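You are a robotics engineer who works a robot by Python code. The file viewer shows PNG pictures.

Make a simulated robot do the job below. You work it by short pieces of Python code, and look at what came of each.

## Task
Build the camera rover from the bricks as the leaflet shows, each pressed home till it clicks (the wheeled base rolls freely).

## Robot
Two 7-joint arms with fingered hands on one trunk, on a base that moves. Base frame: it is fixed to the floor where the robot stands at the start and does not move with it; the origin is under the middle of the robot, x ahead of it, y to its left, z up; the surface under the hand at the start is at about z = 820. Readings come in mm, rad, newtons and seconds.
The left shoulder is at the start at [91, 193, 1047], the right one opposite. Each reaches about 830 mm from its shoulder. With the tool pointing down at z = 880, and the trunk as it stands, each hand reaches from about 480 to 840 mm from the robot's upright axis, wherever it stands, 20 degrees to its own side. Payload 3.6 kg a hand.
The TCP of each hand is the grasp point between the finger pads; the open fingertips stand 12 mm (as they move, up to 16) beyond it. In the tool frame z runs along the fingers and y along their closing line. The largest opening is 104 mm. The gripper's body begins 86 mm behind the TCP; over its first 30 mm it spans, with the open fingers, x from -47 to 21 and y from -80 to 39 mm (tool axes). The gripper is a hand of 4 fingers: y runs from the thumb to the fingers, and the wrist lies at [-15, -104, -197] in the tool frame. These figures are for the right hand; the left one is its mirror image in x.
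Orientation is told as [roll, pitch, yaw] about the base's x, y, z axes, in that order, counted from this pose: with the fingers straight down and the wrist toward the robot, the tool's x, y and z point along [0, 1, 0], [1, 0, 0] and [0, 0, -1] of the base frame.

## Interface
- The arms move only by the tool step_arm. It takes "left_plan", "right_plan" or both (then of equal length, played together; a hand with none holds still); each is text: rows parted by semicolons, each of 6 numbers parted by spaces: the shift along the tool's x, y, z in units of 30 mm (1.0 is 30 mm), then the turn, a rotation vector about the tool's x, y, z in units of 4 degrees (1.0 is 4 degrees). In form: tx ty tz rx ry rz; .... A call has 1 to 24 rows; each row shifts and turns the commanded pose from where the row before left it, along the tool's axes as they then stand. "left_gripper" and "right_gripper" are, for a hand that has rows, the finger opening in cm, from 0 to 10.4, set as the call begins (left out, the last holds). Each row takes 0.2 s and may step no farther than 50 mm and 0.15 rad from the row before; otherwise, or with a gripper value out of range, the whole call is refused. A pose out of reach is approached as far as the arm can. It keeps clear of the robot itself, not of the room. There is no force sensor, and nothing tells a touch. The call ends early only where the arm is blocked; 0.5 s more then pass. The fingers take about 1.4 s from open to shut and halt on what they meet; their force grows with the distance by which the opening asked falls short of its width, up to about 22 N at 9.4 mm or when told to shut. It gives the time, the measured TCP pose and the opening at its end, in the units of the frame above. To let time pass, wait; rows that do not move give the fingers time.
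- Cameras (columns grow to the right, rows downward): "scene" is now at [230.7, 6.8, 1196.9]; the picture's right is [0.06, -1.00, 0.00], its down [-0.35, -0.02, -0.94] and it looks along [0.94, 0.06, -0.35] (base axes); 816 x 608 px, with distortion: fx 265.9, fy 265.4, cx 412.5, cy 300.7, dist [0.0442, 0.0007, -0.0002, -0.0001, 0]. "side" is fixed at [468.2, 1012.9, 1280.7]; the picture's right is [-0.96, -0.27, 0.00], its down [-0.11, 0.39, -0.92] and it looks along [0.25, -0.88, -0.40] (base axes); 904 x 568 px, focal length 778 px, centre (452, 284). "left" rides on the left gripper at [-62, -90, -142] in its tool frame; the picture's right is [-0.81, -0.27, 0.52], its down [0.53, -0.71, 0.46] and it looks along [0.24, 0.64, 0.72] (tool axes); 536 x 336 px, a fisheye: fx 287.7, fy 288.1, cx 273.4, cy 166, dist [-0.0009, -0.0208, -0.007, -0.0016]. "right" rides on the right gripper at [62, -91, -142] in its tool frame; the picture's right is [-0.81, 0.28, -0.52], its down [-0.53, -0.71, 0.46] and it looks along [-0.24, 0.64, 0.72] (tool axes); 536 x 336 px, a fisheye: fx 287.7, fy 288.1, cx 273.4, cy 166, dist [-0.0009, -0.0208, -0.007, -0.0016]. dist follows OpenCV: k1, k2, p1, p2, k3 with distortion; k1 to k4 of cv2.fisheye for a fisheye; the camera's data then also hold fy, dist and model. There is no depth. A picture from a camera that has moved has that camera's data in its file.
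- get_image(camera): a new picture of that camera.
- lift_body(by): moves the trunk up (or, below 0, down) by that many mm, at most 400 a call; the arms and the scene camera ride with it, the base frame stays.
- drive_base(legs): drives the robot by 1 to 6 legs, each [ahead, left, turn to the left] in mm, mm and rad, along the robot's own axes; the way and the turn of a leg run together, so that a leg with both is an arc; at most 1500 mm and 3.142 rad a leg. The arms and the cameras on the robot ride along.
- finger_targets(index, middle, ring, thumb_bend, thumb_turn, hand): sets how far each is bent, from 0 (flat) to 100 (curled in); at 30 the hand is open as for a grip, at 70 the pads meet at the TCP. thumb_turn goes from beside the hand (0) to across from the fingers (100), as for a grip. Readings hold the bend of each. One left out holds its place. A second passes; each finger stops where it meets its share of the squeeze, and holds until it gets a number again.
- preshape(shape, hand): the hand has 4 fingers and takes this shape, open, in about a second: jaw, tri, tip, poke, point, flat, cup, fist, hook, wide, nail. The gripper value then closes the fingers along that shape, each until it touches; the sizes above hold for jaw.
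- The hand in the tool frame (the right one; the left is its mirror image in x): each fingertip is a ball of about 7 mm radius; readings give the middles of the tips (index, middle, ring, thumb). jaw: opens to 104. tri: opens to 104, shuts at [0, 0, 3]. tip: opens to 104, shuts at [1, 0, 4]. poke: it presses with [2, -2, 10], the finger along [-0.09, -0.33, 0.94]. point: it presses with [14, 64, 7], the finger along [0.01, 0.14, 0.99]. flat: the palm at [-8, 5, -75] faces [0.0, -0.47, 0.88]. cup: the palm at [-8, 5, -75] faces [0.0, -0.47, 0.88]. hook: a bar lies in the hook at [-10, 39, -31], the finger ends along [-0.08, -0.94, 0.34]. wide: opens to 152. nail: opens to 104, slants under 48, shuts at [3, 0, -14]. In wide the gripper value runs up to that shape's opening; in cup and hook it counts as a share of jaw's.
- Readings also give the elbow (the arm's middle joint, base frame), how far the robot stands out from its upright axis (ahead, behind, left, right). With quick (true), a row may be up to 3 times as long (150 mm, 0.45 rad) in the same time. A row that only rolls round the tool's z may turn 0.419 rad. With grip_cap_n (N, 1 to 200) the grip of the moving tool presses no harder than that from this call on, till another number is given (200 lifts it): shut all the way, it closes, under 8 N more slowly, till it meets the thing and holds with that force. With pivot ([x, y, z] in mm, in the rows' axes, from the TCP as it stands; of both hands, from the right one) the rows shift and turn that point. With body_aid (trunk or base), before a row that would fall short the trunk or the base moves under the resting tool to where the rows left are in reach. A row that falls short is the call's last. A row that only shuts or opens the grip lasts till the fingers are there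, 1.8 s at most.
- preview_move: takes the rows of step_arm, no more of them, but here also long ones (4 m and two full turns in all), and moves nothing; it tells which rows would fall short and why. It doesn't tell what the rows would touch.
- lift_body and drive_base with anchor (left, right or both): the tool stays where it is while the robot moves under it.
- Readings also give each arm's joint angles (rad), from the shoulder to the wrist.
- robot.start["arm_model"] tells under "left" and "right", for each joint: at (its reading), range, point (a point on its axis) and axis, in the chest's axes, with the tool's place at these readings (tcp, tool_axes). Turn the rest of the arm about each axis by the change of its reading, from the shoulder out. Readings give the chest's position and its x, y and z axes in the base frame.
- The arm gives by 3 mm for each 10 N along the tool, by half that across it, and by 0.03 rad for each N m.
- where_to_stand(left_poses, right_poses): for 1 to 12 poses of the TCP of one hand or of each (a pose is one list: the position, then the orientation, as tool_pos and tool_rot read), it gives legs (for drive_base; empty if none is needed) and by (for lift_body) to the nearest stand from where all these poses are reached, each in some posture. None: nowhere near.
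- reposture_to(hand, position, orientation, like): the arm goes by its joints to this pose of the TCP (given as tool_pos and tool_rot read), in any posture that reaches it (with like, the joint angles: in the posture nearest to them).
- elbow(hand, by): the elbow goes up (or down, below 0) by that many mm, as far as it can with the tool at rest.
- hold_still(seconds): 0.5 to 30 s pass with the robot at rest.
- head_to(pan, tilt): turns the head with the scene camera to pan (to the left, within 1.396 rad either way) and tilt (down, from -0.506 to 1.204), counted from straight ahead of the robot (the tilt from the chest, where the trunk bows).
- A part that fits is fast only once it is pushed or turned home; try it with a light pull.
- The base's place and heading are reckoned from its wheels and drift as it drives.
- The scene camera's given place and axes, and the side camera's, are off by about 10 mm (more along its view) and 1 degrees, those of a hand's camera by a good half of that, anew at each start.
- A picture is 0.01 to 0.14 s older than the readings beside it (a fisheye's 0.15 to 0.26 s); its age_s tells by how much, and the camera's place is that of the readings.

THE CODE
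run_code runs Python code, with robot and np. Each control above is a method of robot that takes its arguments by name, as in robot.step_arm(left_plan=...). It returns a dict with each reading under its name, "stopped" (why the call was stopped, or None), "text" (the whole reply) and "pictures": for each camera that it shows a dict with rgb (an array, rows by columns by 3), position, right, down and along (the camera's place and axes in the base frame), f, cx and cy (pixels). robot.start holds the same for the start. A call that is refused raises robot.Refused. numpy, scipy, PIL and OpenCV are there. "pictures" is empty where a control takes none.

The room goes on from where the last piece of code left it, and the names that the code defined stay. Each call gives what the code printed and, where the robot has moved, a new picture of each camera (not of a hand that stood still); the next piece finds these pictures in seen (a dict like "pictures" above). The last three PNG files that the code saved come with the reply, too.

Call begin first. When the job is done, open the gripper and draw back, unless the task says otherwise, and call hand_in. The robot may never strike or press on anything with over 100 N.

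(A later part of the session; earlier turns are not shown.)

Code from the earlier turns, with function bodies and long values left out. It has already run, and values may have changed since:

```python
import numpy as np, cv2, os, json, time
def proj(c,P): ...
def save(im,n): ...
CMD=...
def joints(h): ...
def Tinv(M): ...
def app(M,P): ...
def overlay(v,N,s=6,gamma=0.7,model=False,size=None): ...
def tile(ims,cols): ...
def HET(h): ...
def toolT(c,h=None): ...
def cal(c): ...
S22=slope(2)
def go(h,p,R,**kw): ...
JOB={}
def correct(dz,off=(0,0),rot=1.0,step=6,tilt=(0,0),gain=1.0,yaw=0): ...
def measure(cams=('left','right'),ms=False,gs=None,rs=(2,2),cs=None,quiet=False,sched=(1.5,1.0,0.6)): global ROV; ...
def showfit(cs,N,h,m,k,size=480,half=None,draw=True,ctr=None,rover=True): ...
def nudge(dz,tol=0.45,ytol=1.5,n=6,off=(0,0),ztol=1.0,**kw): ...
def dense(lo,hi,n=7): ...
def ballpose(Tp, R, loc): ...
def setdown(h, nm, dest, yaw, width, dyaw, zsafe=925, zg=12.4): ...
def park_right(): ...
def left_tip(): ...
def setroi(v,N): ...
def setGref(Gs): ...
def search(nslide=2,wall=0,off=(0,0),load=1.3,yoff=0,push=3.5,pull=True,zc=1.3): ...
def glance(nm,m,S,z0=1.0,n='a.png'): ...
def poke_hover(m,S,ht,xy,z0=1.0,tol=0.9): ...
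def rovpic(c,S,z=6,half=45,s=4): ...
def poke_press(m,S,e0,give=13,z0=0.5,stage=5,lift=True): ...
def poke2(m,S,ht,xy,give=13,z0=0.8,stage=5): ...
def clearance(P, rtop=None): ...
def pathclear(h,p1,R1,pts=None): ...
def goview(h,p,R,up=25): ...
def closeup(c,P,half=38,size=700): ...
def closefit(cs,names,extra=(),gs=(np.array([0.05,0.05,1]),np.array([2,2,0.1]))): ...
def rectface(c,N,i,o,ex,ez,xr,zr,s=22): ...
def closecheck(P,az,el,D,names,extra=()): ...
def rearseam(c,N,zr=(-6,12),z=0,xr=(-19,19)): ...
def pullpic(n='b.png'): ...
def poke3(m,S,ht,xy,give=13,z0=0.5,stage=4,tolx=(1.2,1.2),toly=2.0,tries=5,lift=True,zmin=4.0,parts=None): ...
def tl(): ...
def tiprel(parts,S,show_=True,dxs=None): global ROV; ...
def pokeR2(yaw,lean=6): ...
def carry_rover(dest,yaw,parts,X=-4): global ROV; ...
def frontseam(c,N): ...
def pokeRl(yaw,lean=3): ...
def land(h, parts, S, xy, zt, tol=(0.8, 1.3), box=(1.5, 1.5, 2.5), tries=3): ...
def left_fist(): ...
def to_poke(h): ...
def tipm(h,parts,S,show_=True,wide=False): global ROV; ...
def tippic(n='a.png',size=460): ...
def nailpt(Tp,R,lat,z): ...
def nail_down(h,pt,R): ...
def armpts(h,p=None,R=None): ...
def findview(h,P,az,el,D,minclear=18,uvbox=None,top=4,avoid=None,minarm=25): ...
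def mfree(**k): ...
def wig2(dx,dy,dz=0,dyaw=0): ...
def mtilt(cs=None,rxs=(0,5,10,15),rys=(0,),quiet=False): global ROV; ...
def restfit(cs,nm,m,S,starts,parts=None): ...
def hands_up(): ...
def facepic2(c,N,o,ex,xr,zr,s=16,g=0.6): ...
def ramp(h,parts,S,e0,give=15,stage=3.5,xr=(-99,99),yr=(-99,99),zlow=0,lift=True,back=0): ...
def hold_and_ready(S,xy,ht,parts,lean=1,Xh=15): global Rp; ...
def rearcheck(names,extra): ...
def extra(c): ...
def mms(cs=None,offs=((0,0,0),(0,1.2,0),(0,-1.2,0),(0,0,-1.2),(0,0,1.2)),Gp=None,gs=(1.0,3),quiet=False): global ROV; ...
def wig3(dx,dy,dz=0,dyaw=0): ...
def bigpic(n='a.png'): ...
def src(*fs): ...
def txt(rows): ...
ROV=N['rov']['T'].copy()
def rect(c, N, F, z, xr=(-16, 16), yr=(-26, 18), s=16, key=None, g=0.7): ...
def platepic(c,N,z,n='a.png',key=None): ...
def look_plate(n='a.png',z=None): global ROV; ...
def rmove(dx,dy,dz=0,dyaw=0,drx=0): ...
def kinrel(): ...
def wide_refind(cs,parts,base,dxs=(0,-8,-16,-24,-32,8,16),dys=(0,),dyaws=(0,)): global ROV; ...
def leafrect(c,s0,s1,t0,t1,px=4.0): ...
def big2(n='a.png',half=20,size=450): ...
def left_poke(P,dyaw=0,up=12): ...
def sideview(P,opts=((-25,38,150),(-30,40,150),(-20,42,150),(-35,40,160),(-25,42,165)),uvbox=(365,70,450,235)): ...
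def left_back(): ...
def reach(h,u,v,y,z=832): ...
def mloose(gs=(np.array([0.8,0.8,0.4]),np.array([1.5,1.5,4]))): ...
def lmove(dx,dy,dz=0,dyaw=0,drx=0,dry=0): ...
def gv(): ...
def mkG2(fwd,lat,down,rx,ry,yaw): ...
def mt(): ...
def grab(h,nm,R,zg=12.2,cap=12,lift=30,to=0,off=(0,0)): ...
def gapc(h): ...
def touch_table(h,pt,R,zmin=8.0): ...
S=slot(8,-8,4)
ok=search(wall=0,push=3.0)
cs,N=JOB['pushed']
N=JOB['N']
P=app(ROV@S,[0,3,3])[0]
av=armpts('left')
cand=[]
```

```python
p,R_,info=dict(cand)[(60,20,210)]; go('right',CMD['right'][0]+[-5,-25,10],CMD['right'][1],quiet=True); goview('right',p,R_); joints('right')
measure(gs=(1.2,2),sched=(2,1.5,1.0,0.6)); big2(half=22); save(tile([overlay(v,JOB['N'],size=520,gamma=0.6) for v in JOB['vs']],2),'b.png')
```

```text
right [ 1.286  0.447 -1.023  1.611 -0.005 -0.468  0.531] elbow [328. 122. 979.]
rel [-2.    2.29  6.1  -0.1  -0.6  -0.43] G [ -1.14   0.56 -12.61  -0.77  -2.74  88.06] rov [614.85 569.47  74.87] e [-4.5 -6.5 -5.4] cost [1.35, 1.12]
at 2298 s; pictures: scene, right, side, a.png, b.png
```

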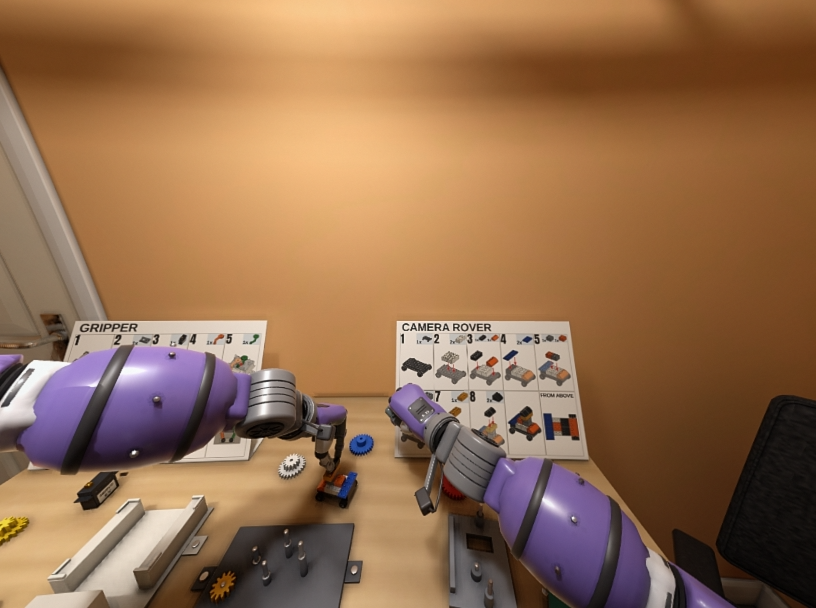

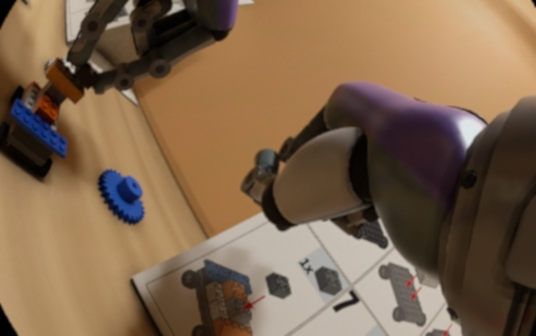

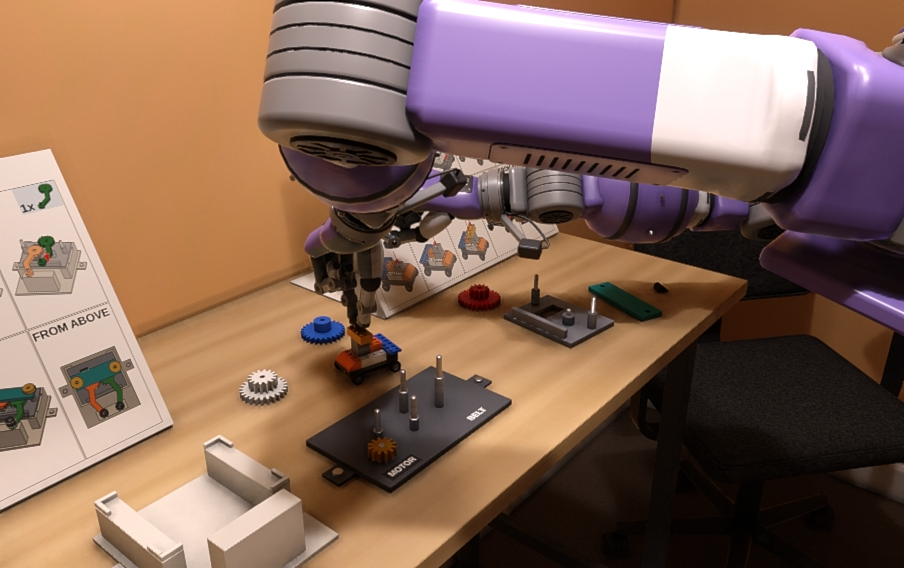

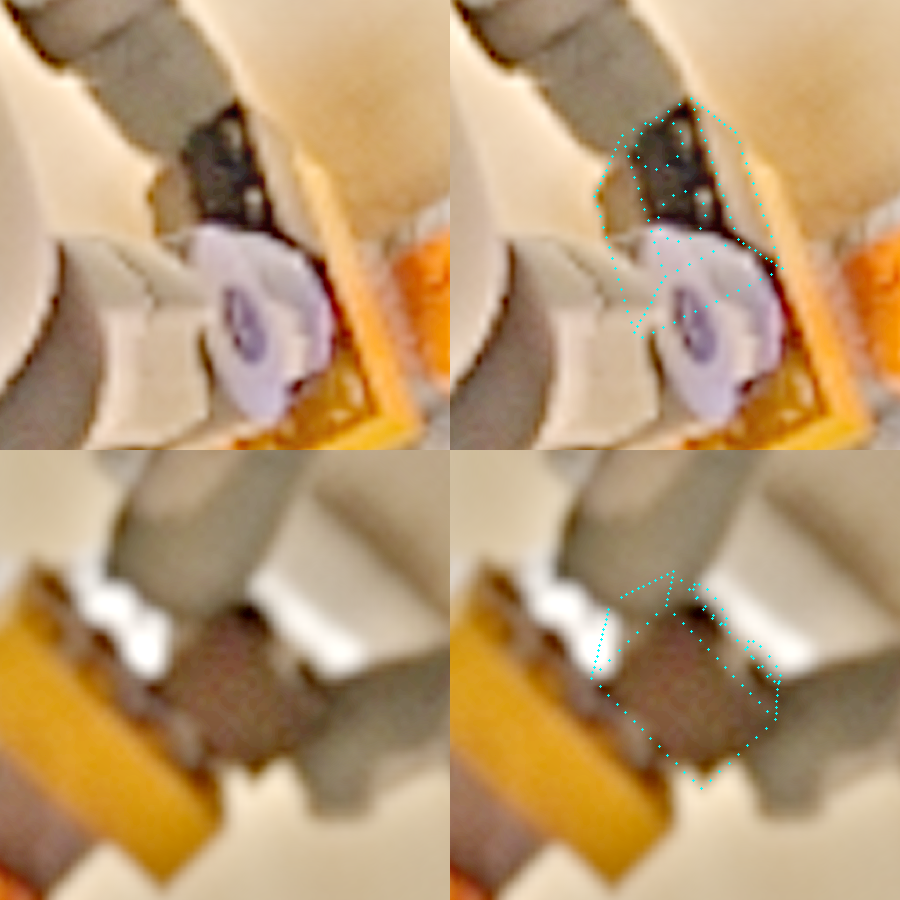

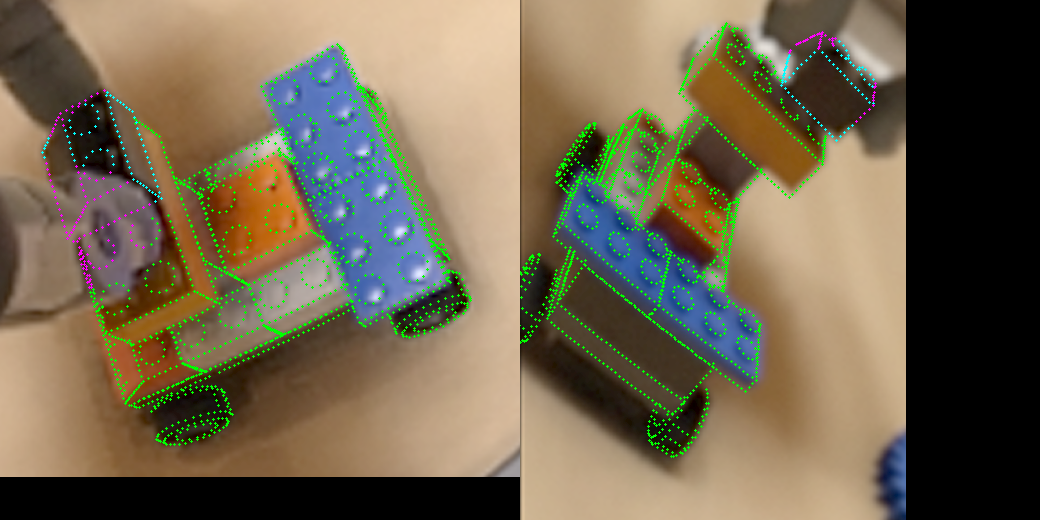

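```python
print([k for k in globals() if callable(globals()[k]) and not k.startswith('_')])
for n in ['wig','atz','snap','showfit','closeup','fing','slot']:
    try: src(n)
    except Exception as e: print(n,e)
measure(); big2('a.png')
cs=JOB['cs']
from PIL import Image
Image.fromarray(cs[0]['rgb']).resize((1072,672),Image.LANCZOS).save('b.png')
Image.fromarray(cs[1]['rgb']).resize((1072,672),Image.LANCZOS).save('c.png')
```

```text
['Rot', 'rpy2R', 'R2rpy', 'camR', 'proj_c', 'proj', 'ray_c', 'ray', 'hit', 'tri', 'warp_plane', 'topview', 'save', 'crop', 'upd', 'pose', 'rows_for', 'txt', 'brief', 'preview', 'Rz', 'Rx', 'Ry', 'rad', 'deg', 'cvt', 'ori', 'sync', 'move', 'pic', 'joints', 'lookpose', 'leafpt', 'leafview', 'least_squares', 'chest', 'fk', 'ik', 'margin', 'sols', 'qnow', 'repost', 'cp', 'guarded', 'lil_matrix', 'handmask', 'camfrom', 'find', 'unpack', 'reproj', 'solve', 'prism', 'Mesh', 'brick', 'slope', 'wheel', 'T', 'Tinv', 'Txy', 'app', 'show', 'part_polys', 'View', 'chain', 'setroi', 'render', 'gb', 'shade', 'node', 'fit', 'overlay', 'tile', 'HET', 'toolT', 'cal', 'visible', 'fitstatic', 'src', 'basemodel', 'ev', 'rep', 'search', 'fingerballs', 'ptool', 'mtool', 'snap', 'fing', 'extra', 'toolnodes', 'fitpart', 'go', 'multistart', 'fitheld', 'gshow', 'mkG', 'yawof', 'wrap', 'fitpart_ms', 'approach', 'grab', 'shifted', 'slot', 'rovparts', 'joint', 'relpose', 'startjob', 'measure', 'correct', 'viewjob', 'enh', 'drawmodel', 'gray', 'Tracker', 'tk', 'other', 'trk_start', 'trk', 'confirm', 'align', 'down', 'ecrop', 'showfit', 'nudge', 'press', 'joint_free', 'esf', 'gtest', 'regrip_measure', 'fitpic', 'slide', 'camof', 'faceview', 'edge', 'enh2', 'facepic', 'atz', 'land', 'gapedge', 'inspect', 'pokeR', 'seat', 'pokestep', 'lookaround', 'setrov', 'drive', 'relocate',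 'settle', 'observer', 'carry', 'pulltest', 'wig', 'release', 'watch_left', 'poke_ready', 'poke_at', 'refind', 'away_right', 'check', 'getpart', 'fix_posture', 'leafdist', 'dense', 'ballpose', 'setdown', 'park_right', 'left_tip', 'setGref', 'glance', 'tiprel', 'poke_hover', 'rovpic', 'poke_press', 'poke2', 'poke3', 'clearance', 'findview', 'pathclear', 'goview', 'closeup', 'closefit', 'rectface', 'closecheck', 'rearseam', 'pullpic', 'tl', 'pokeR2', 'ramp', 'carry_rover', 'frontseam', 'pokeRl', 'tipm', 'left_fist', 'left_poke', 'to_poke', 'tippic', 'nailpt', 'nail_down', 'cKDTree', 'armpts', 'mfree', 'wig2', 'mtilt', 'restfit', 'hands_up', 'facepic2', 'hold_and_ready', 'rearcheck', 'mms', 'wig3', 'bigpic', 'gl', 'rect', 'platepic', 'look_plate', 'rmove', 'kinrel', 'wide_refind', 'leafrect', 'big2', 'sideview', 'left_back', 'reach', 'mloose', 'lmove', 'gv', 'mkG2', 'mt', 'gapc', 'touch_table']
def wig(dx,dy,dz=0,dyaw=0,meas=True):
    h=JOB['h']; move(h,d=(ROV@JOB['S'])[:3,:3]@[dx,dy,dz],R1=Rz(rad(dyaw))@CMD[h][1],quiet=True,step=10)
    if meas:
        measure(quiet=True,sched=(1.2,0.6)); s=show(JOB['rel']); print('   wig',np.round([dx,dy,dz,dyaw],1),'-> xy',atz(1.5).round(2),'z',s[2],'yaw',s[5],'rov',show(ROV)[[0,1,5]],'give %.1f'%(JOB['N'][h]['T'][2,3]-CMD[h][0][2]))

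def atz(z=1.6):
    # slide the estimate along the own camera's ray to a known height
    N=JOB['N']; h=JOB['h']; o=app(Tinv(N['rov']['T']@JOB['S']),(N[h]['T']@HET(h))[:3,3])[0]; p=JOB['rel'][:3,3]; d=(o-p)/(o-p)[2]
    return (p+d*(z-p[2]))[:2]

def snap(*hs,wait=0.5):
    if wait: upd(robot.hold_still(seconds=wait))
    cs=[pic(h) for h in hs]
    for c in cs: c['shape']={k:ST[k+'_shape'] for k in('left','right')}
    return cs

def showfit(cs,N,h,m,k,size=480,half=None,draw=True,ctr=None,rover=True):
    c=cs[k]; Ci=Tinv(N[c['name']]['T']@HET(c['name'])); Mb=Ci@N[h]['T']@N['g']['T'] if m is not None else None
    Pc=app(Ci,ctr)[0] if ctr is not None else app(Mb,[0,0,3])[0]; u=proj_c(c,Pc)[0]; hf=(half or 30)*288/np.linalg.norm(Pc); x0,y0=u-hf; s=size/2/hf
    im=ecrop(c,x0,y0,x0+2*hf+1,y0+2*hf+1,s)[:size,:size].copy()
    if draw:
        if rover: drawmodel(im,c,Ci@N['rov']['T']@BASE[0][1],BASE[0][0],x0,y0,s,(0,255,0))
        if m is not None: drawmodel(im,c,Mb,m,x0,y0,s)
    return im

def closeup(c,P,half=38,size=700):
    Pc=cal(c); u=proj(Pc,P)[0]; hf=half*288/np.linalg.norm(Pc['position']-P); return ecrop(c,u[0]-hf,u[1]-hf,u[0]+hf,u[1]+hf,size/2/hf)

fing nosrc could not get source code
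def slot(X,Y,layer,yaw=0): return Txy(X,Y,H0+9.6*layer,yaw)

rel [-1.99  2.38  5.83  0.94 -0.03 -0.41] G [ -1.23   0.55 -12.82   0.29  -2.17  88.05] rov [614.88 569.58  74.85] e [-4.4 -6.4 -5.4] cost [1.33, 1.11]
at 2298 s; pictures: scene, side, a.png, b.png, c.png
```

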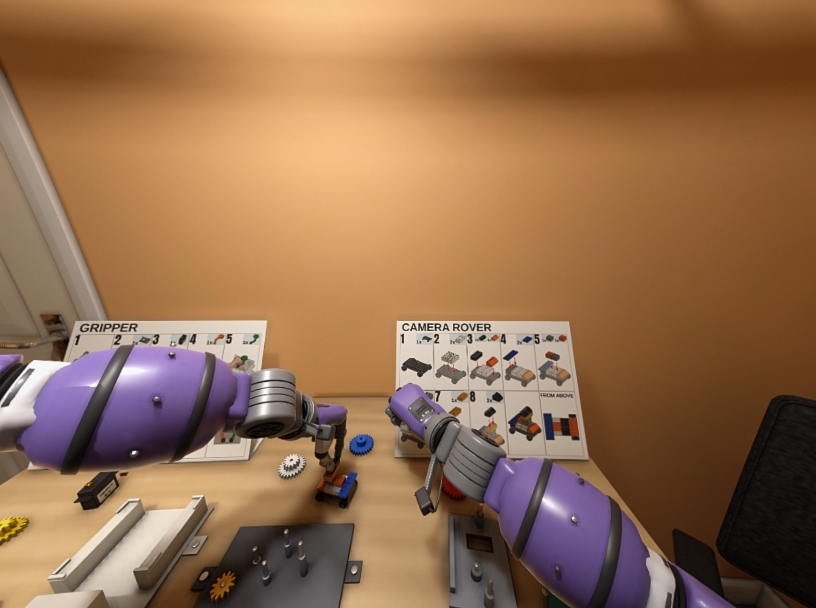

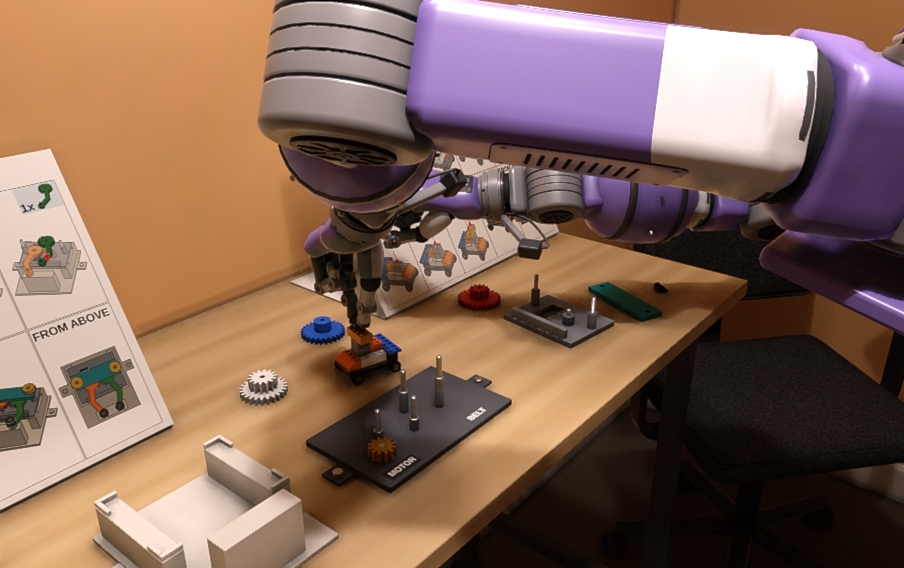

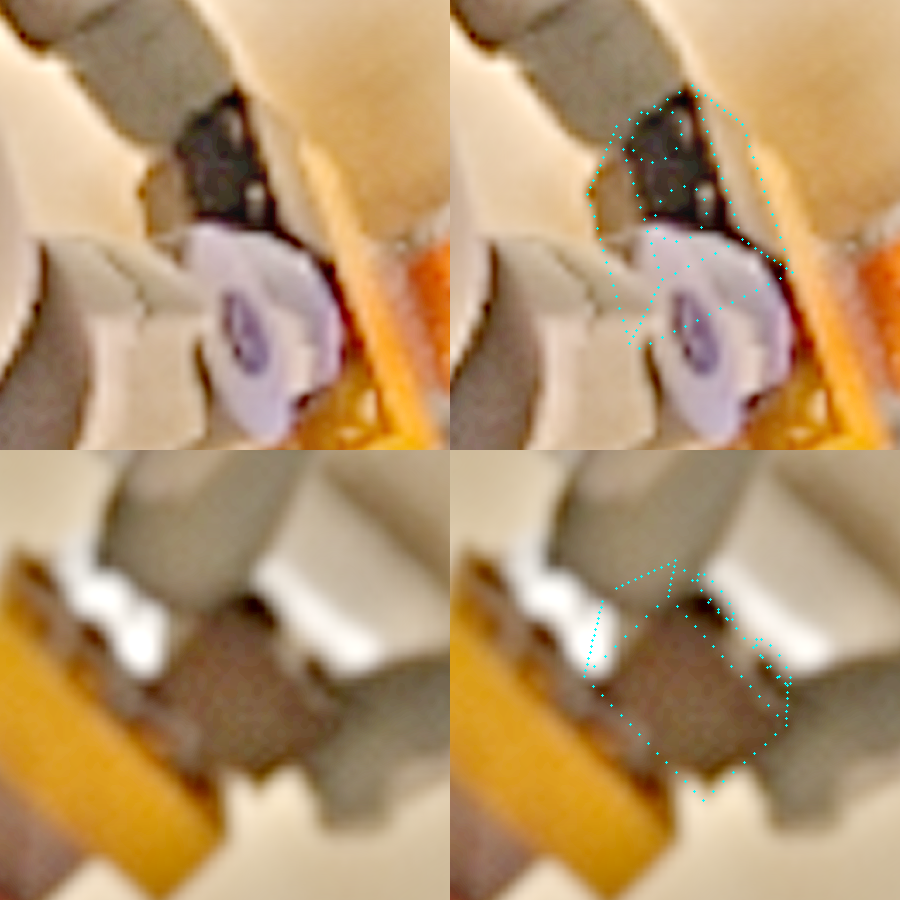

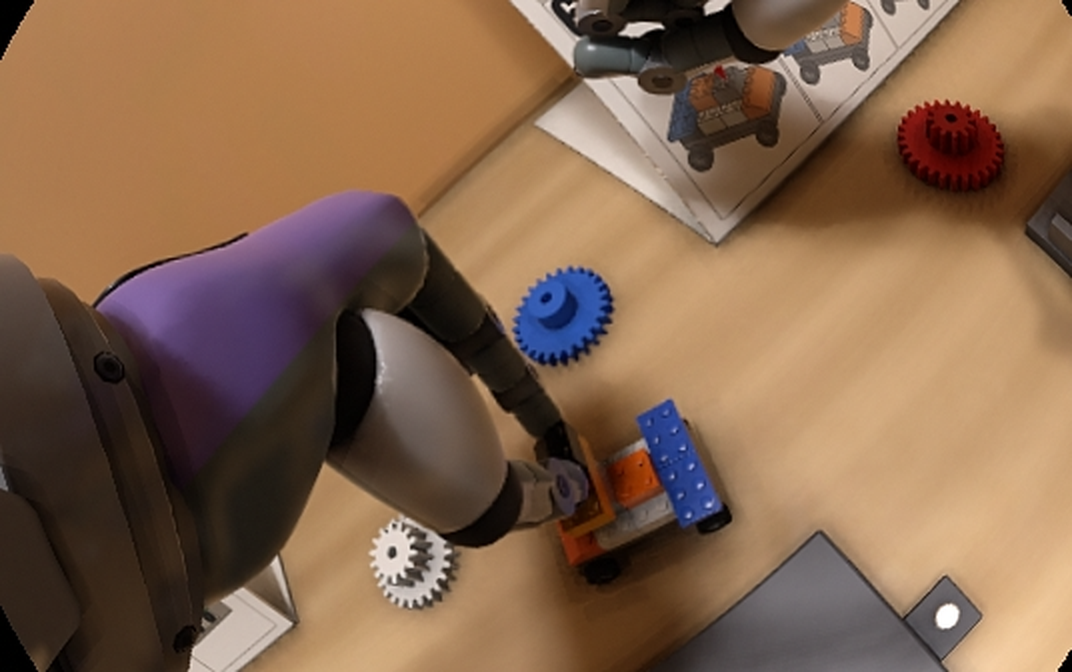

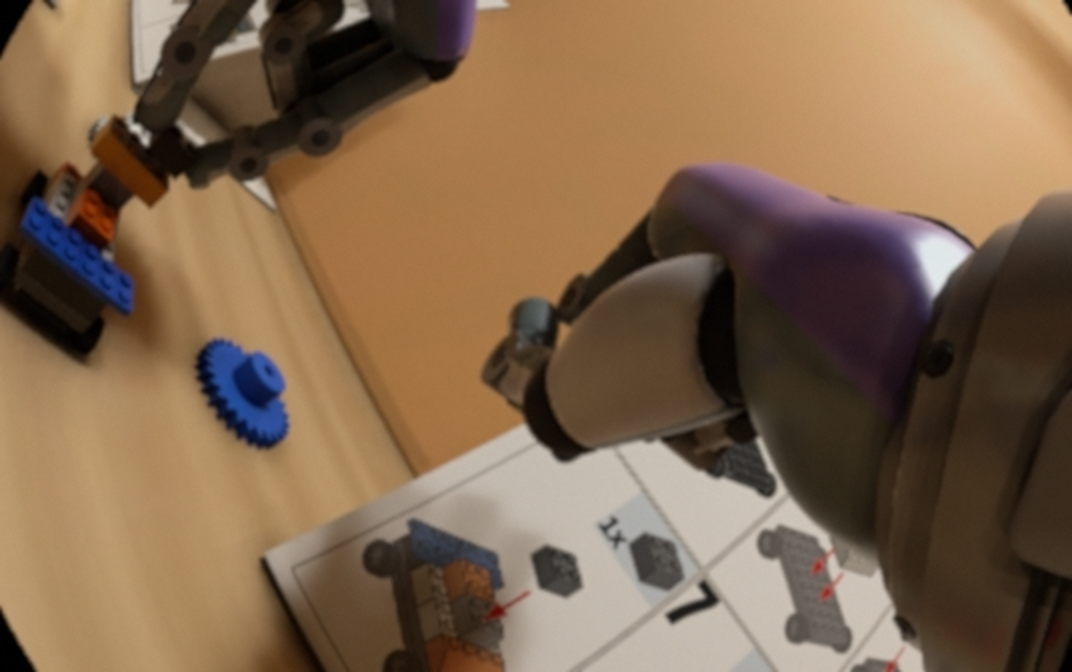

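```python
import cv2
def upright(c,P,half=20,size=600,Tc=None):
    Tc=Tc if Tc is not None else toolT(c)@HET(c['name']) if False else Tc
    Pc=cal(c); o=np.array(Pc['position']); f=P-o; D=np.linalg.norm(f); f/=D
    r=np.cross(f,[0,0,1]); r/=np.linalg.norm(r); dn=np.cross(f,r)
    g=(np.arange(size)+0.5-size/2)*2*half/size; X,Y=np.meshgrid(g,g)
    pts=P+X.reshape(-1,1)*r+Y.reshape(-1,1)*dn; uv=proj(Pc,pts).astype(np.float32).reshape(size,size,2)
    im=cv2.remap(c['rgb'],uv[...,0],uv[...,1],cv2.INTER_CUBIC).astype(float)
    lo,hi=np.percentile(im,[0.5,99]); im=np.clip((im-lo)/(hi-lo),0,1)**0.65
    return (im*255).astype(np.uint8)
def up2(n='b.png',half=20):
    P=app(ROV@JOB['S'],[0,0,3])[0]; save(tile([upright(c,P,half,600) for c in JOB['cs']],2),n)
correct(3.6,tilt=(1.0,0)); measure(); print(nudge(3.6)); big2('a.png'); up2()
```

```text
rel [ 0.33 -0.24  3.44  1.42 -0.07  0.47] G [ -1.03   0.52 -12.55   0.64  -2.18  88.41] rov [614.61 569.39  74.83] e [-4.6 -6.2 -5.9] cost [1.38, 1.12]
True
at 2299 s; pictures: scene, left, side, a.png, b.png
```

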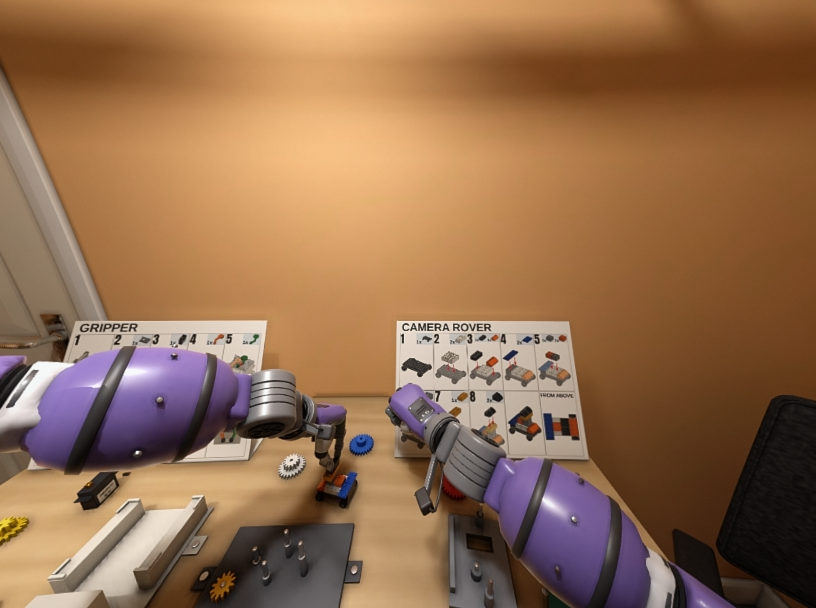

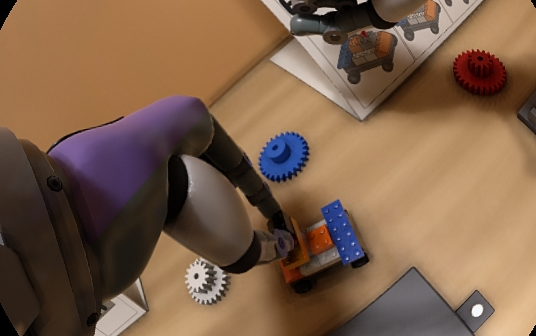

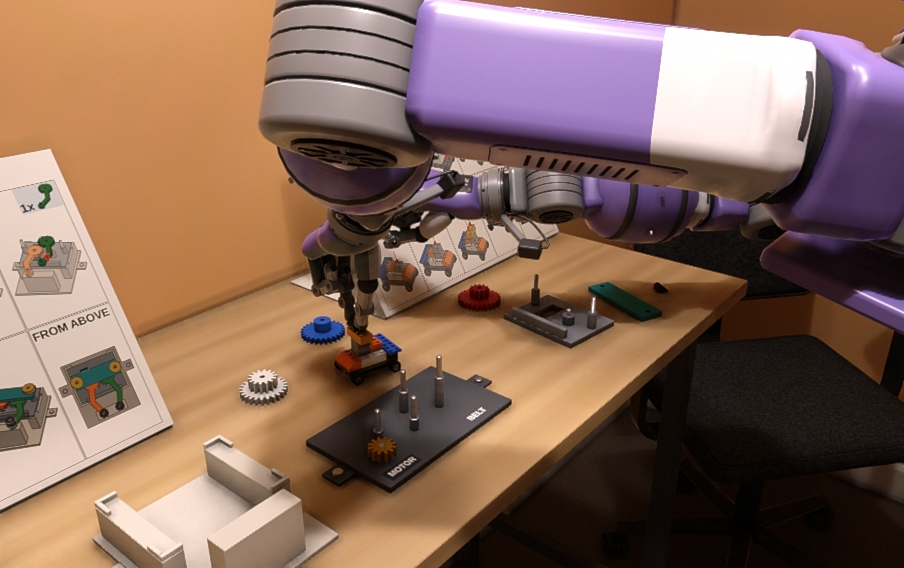

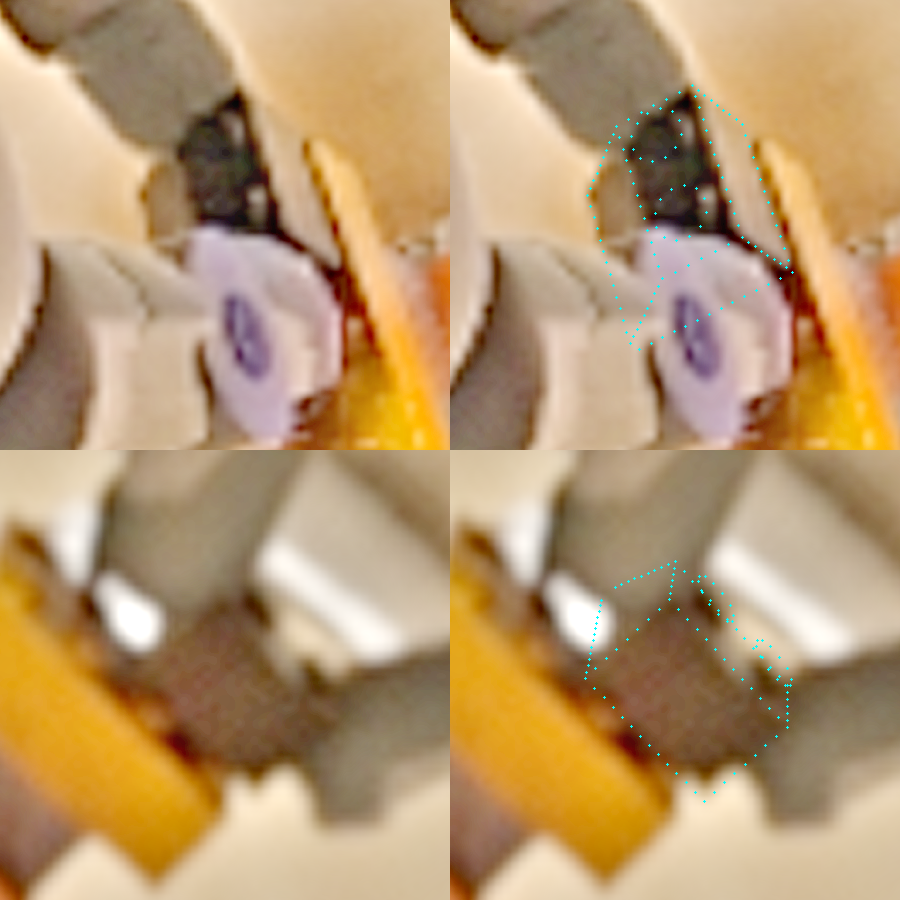

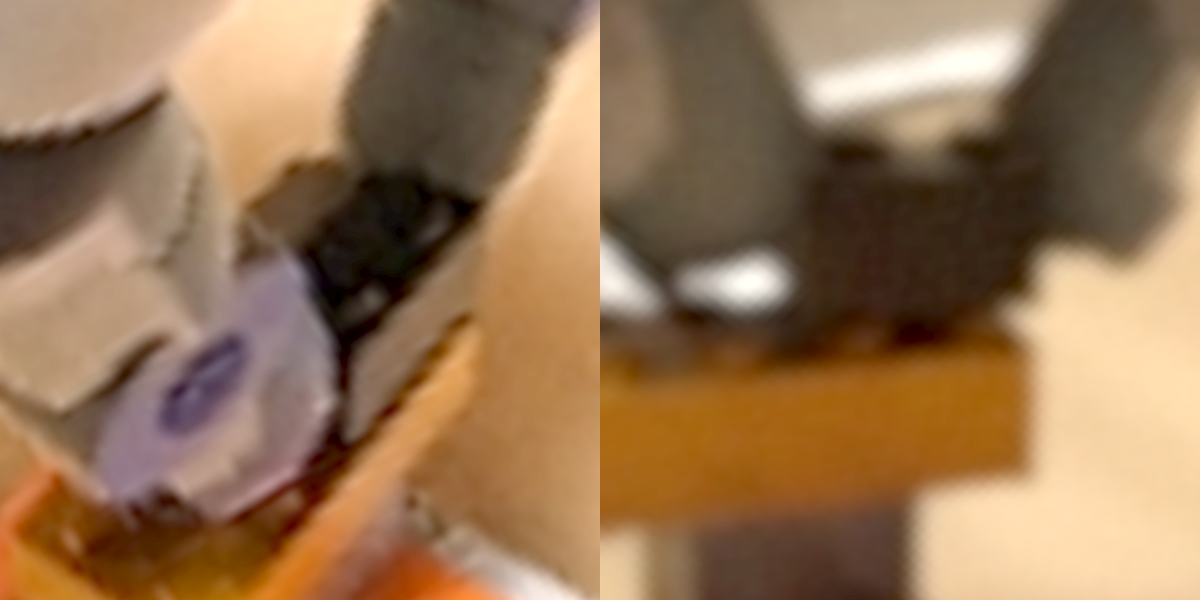

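```python
lmove(0,0,0.3,0,3.2,0); print(mt()); print(nudge(3.4,tol=0.35))
ims=[]
def upr(): 
    P=app(ROV@JOB['S'],[0,4,3])[0]; return upright(JOB['cs'][1],P,20,450)
ims.append(upr())
for i in range(3):
    lmove(0,0,-1.0); mt(); ims.append(upr())
save(tile(ims,2),'a.png'); up2()
```

```text
rel [ 0.07 -0.66  3.01  4.38 -0.39  0.45] G [ -0.72   0.7  -12.89   0.47  -2.48  88.44] rov [614.6  569.34  74.81] e [-4.6 -6.8 -6.2] cost [1.42, 1.1]
     give -7.1 atz [ 0.71 -1.47]
[ 0.07 -0.66  3.01  4.38 -0.39  0.45]
rel [ 0.19 -0.32  2.82  4.42 -0.09  0.47] G [ -0.94   0.67 -13.06   0.5   -2.18  88.44] rov [614.71 569.2   74.81] e [-4.  -6.8 -6.3] cost [1.41, 1.1]
True
rel [ 0.63 -0.08  1.68  4.69 -0.65  0.79] G [ -1.05   0.77 -12.93   0.77  -2.74  88.65] rov [615.15 570.12  74.66] e [-3.6 -5.5 -6.6] cost [1.46, 1.06]
     give -7.1 atz [ 0.77 -0.26]
rel [ 0.47 -0.06  1.49  4.68 -0.74  0.81] G [ -1.01   0.82 -12.9    0.78  -2.82  88.69] rov [614.51 570.53  74.67] e [-4.4 -5.3 -5.8] cost [1.42, 1.07]
     give -6.4 atz [ 0.54 -0.15]
rel [ 0.53 -0.01  1.32  4.57 -0.68  1.21] G [ -0.97   0.88 -12.85   0.66  -2.74  89.04] rov [614.47 570.43  74.62] e [-4.5 -5.4 -5. ] cost [1.41, 1.06]
     give -5.7 atz [ 0.53 -0.02]
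at 2304 s; pictures: scene, left, side, a.png, b.png
```

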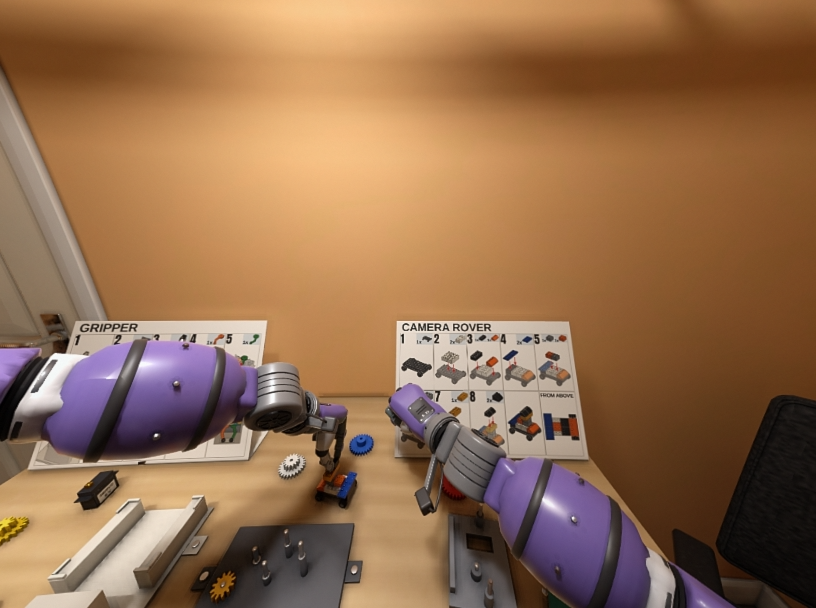

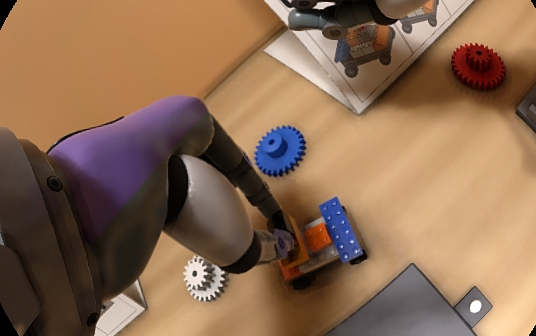

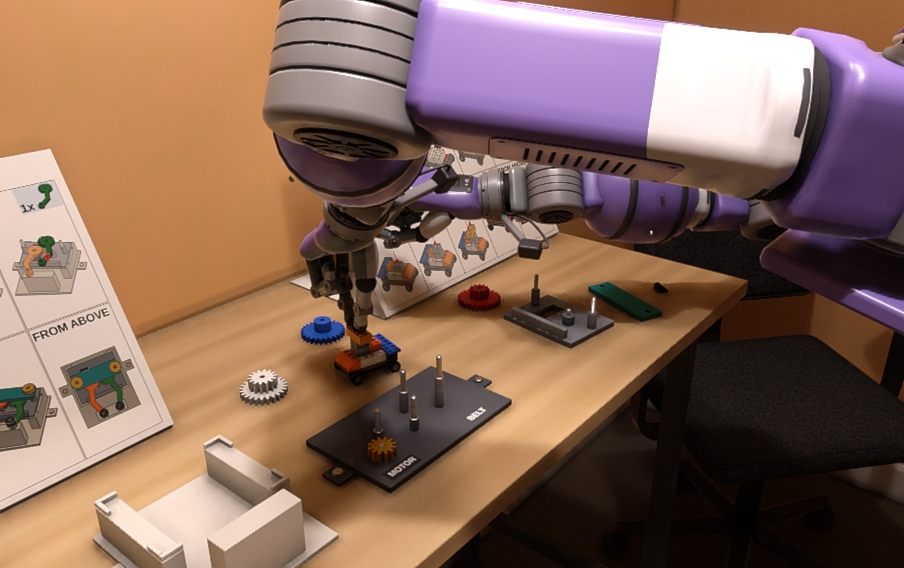

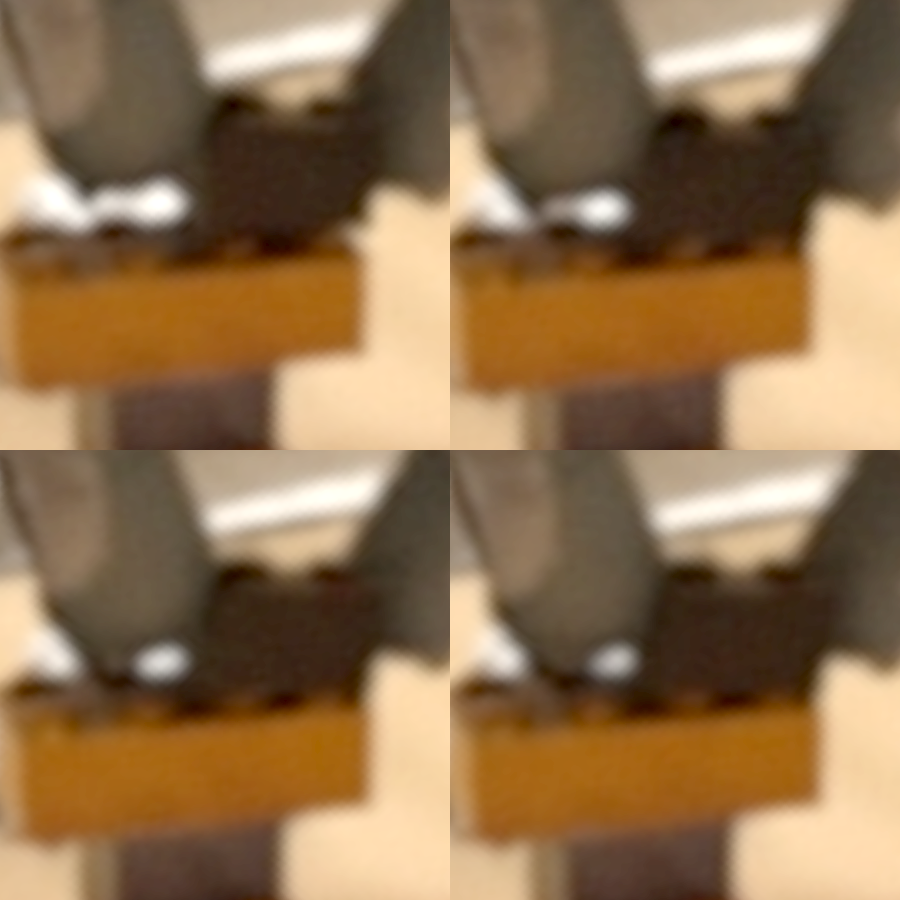

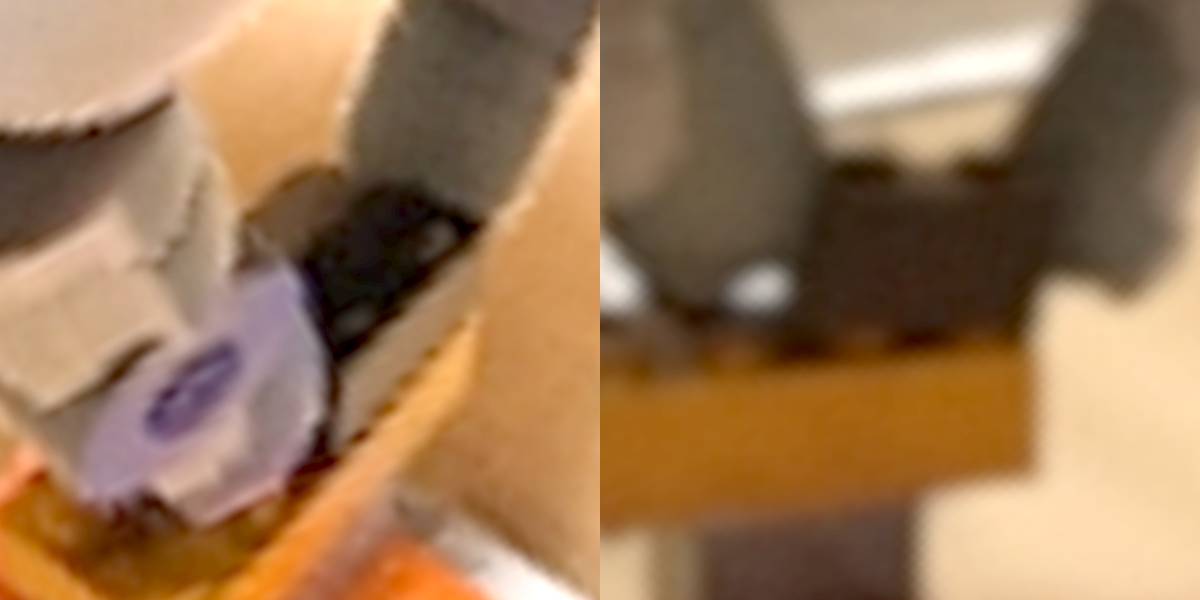

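```python
ims=[]
lmove(0,0,-2.0); mt(); ims.append(upr())
lmove(0,0,0,0,-2.0,0); mt(); ims.append(upr())
lmove(0,0,-1.0,0,-1.0,0); mt(); ims.append(upr())
save(tile(ims,2),'a.png'); up2(); print(gapc('left'))
```

```text
rel [ 0.51  0.14  1.06  4.35 -0.74  1.35] G [ -1.     1.03 -12.75   0.61  -2.73  89.2 ] rov [614.62 570.24  74.65] e [-4.5 -5.7 -3.3] cost [1.45, 1.07]
     give -4.5 atz [0.42 0.25]
rel [ 0.55 -0.03  0.88  2.6  -0.82  1.42] G [ -1.05   1.05 -12.76   0.58  -2.95  89.26] rov [614.61 570.16  74.61] e [-4.3 -5.8 -3.5] cost [1.38, 1.06]
     give -4.7 atz [0.39 0.18]
rel [ 0.57 -0.32  0.8   1.57 -0.92  1.29] G [ -1.02   1.12 -12.72   0.72  -2.8   89.07] rov [614.54 568.62  74.6 ] e [-4.1 -7.5 -2.7] cost [1.4, 1.09]
     give -2.8 atz [ 0.37 -0.05]
(np.float64(26.200000000000003), np.float64(-1.7999999999999998))
at 2308 s; pictures: scene, left, side, a.png, b.png
```

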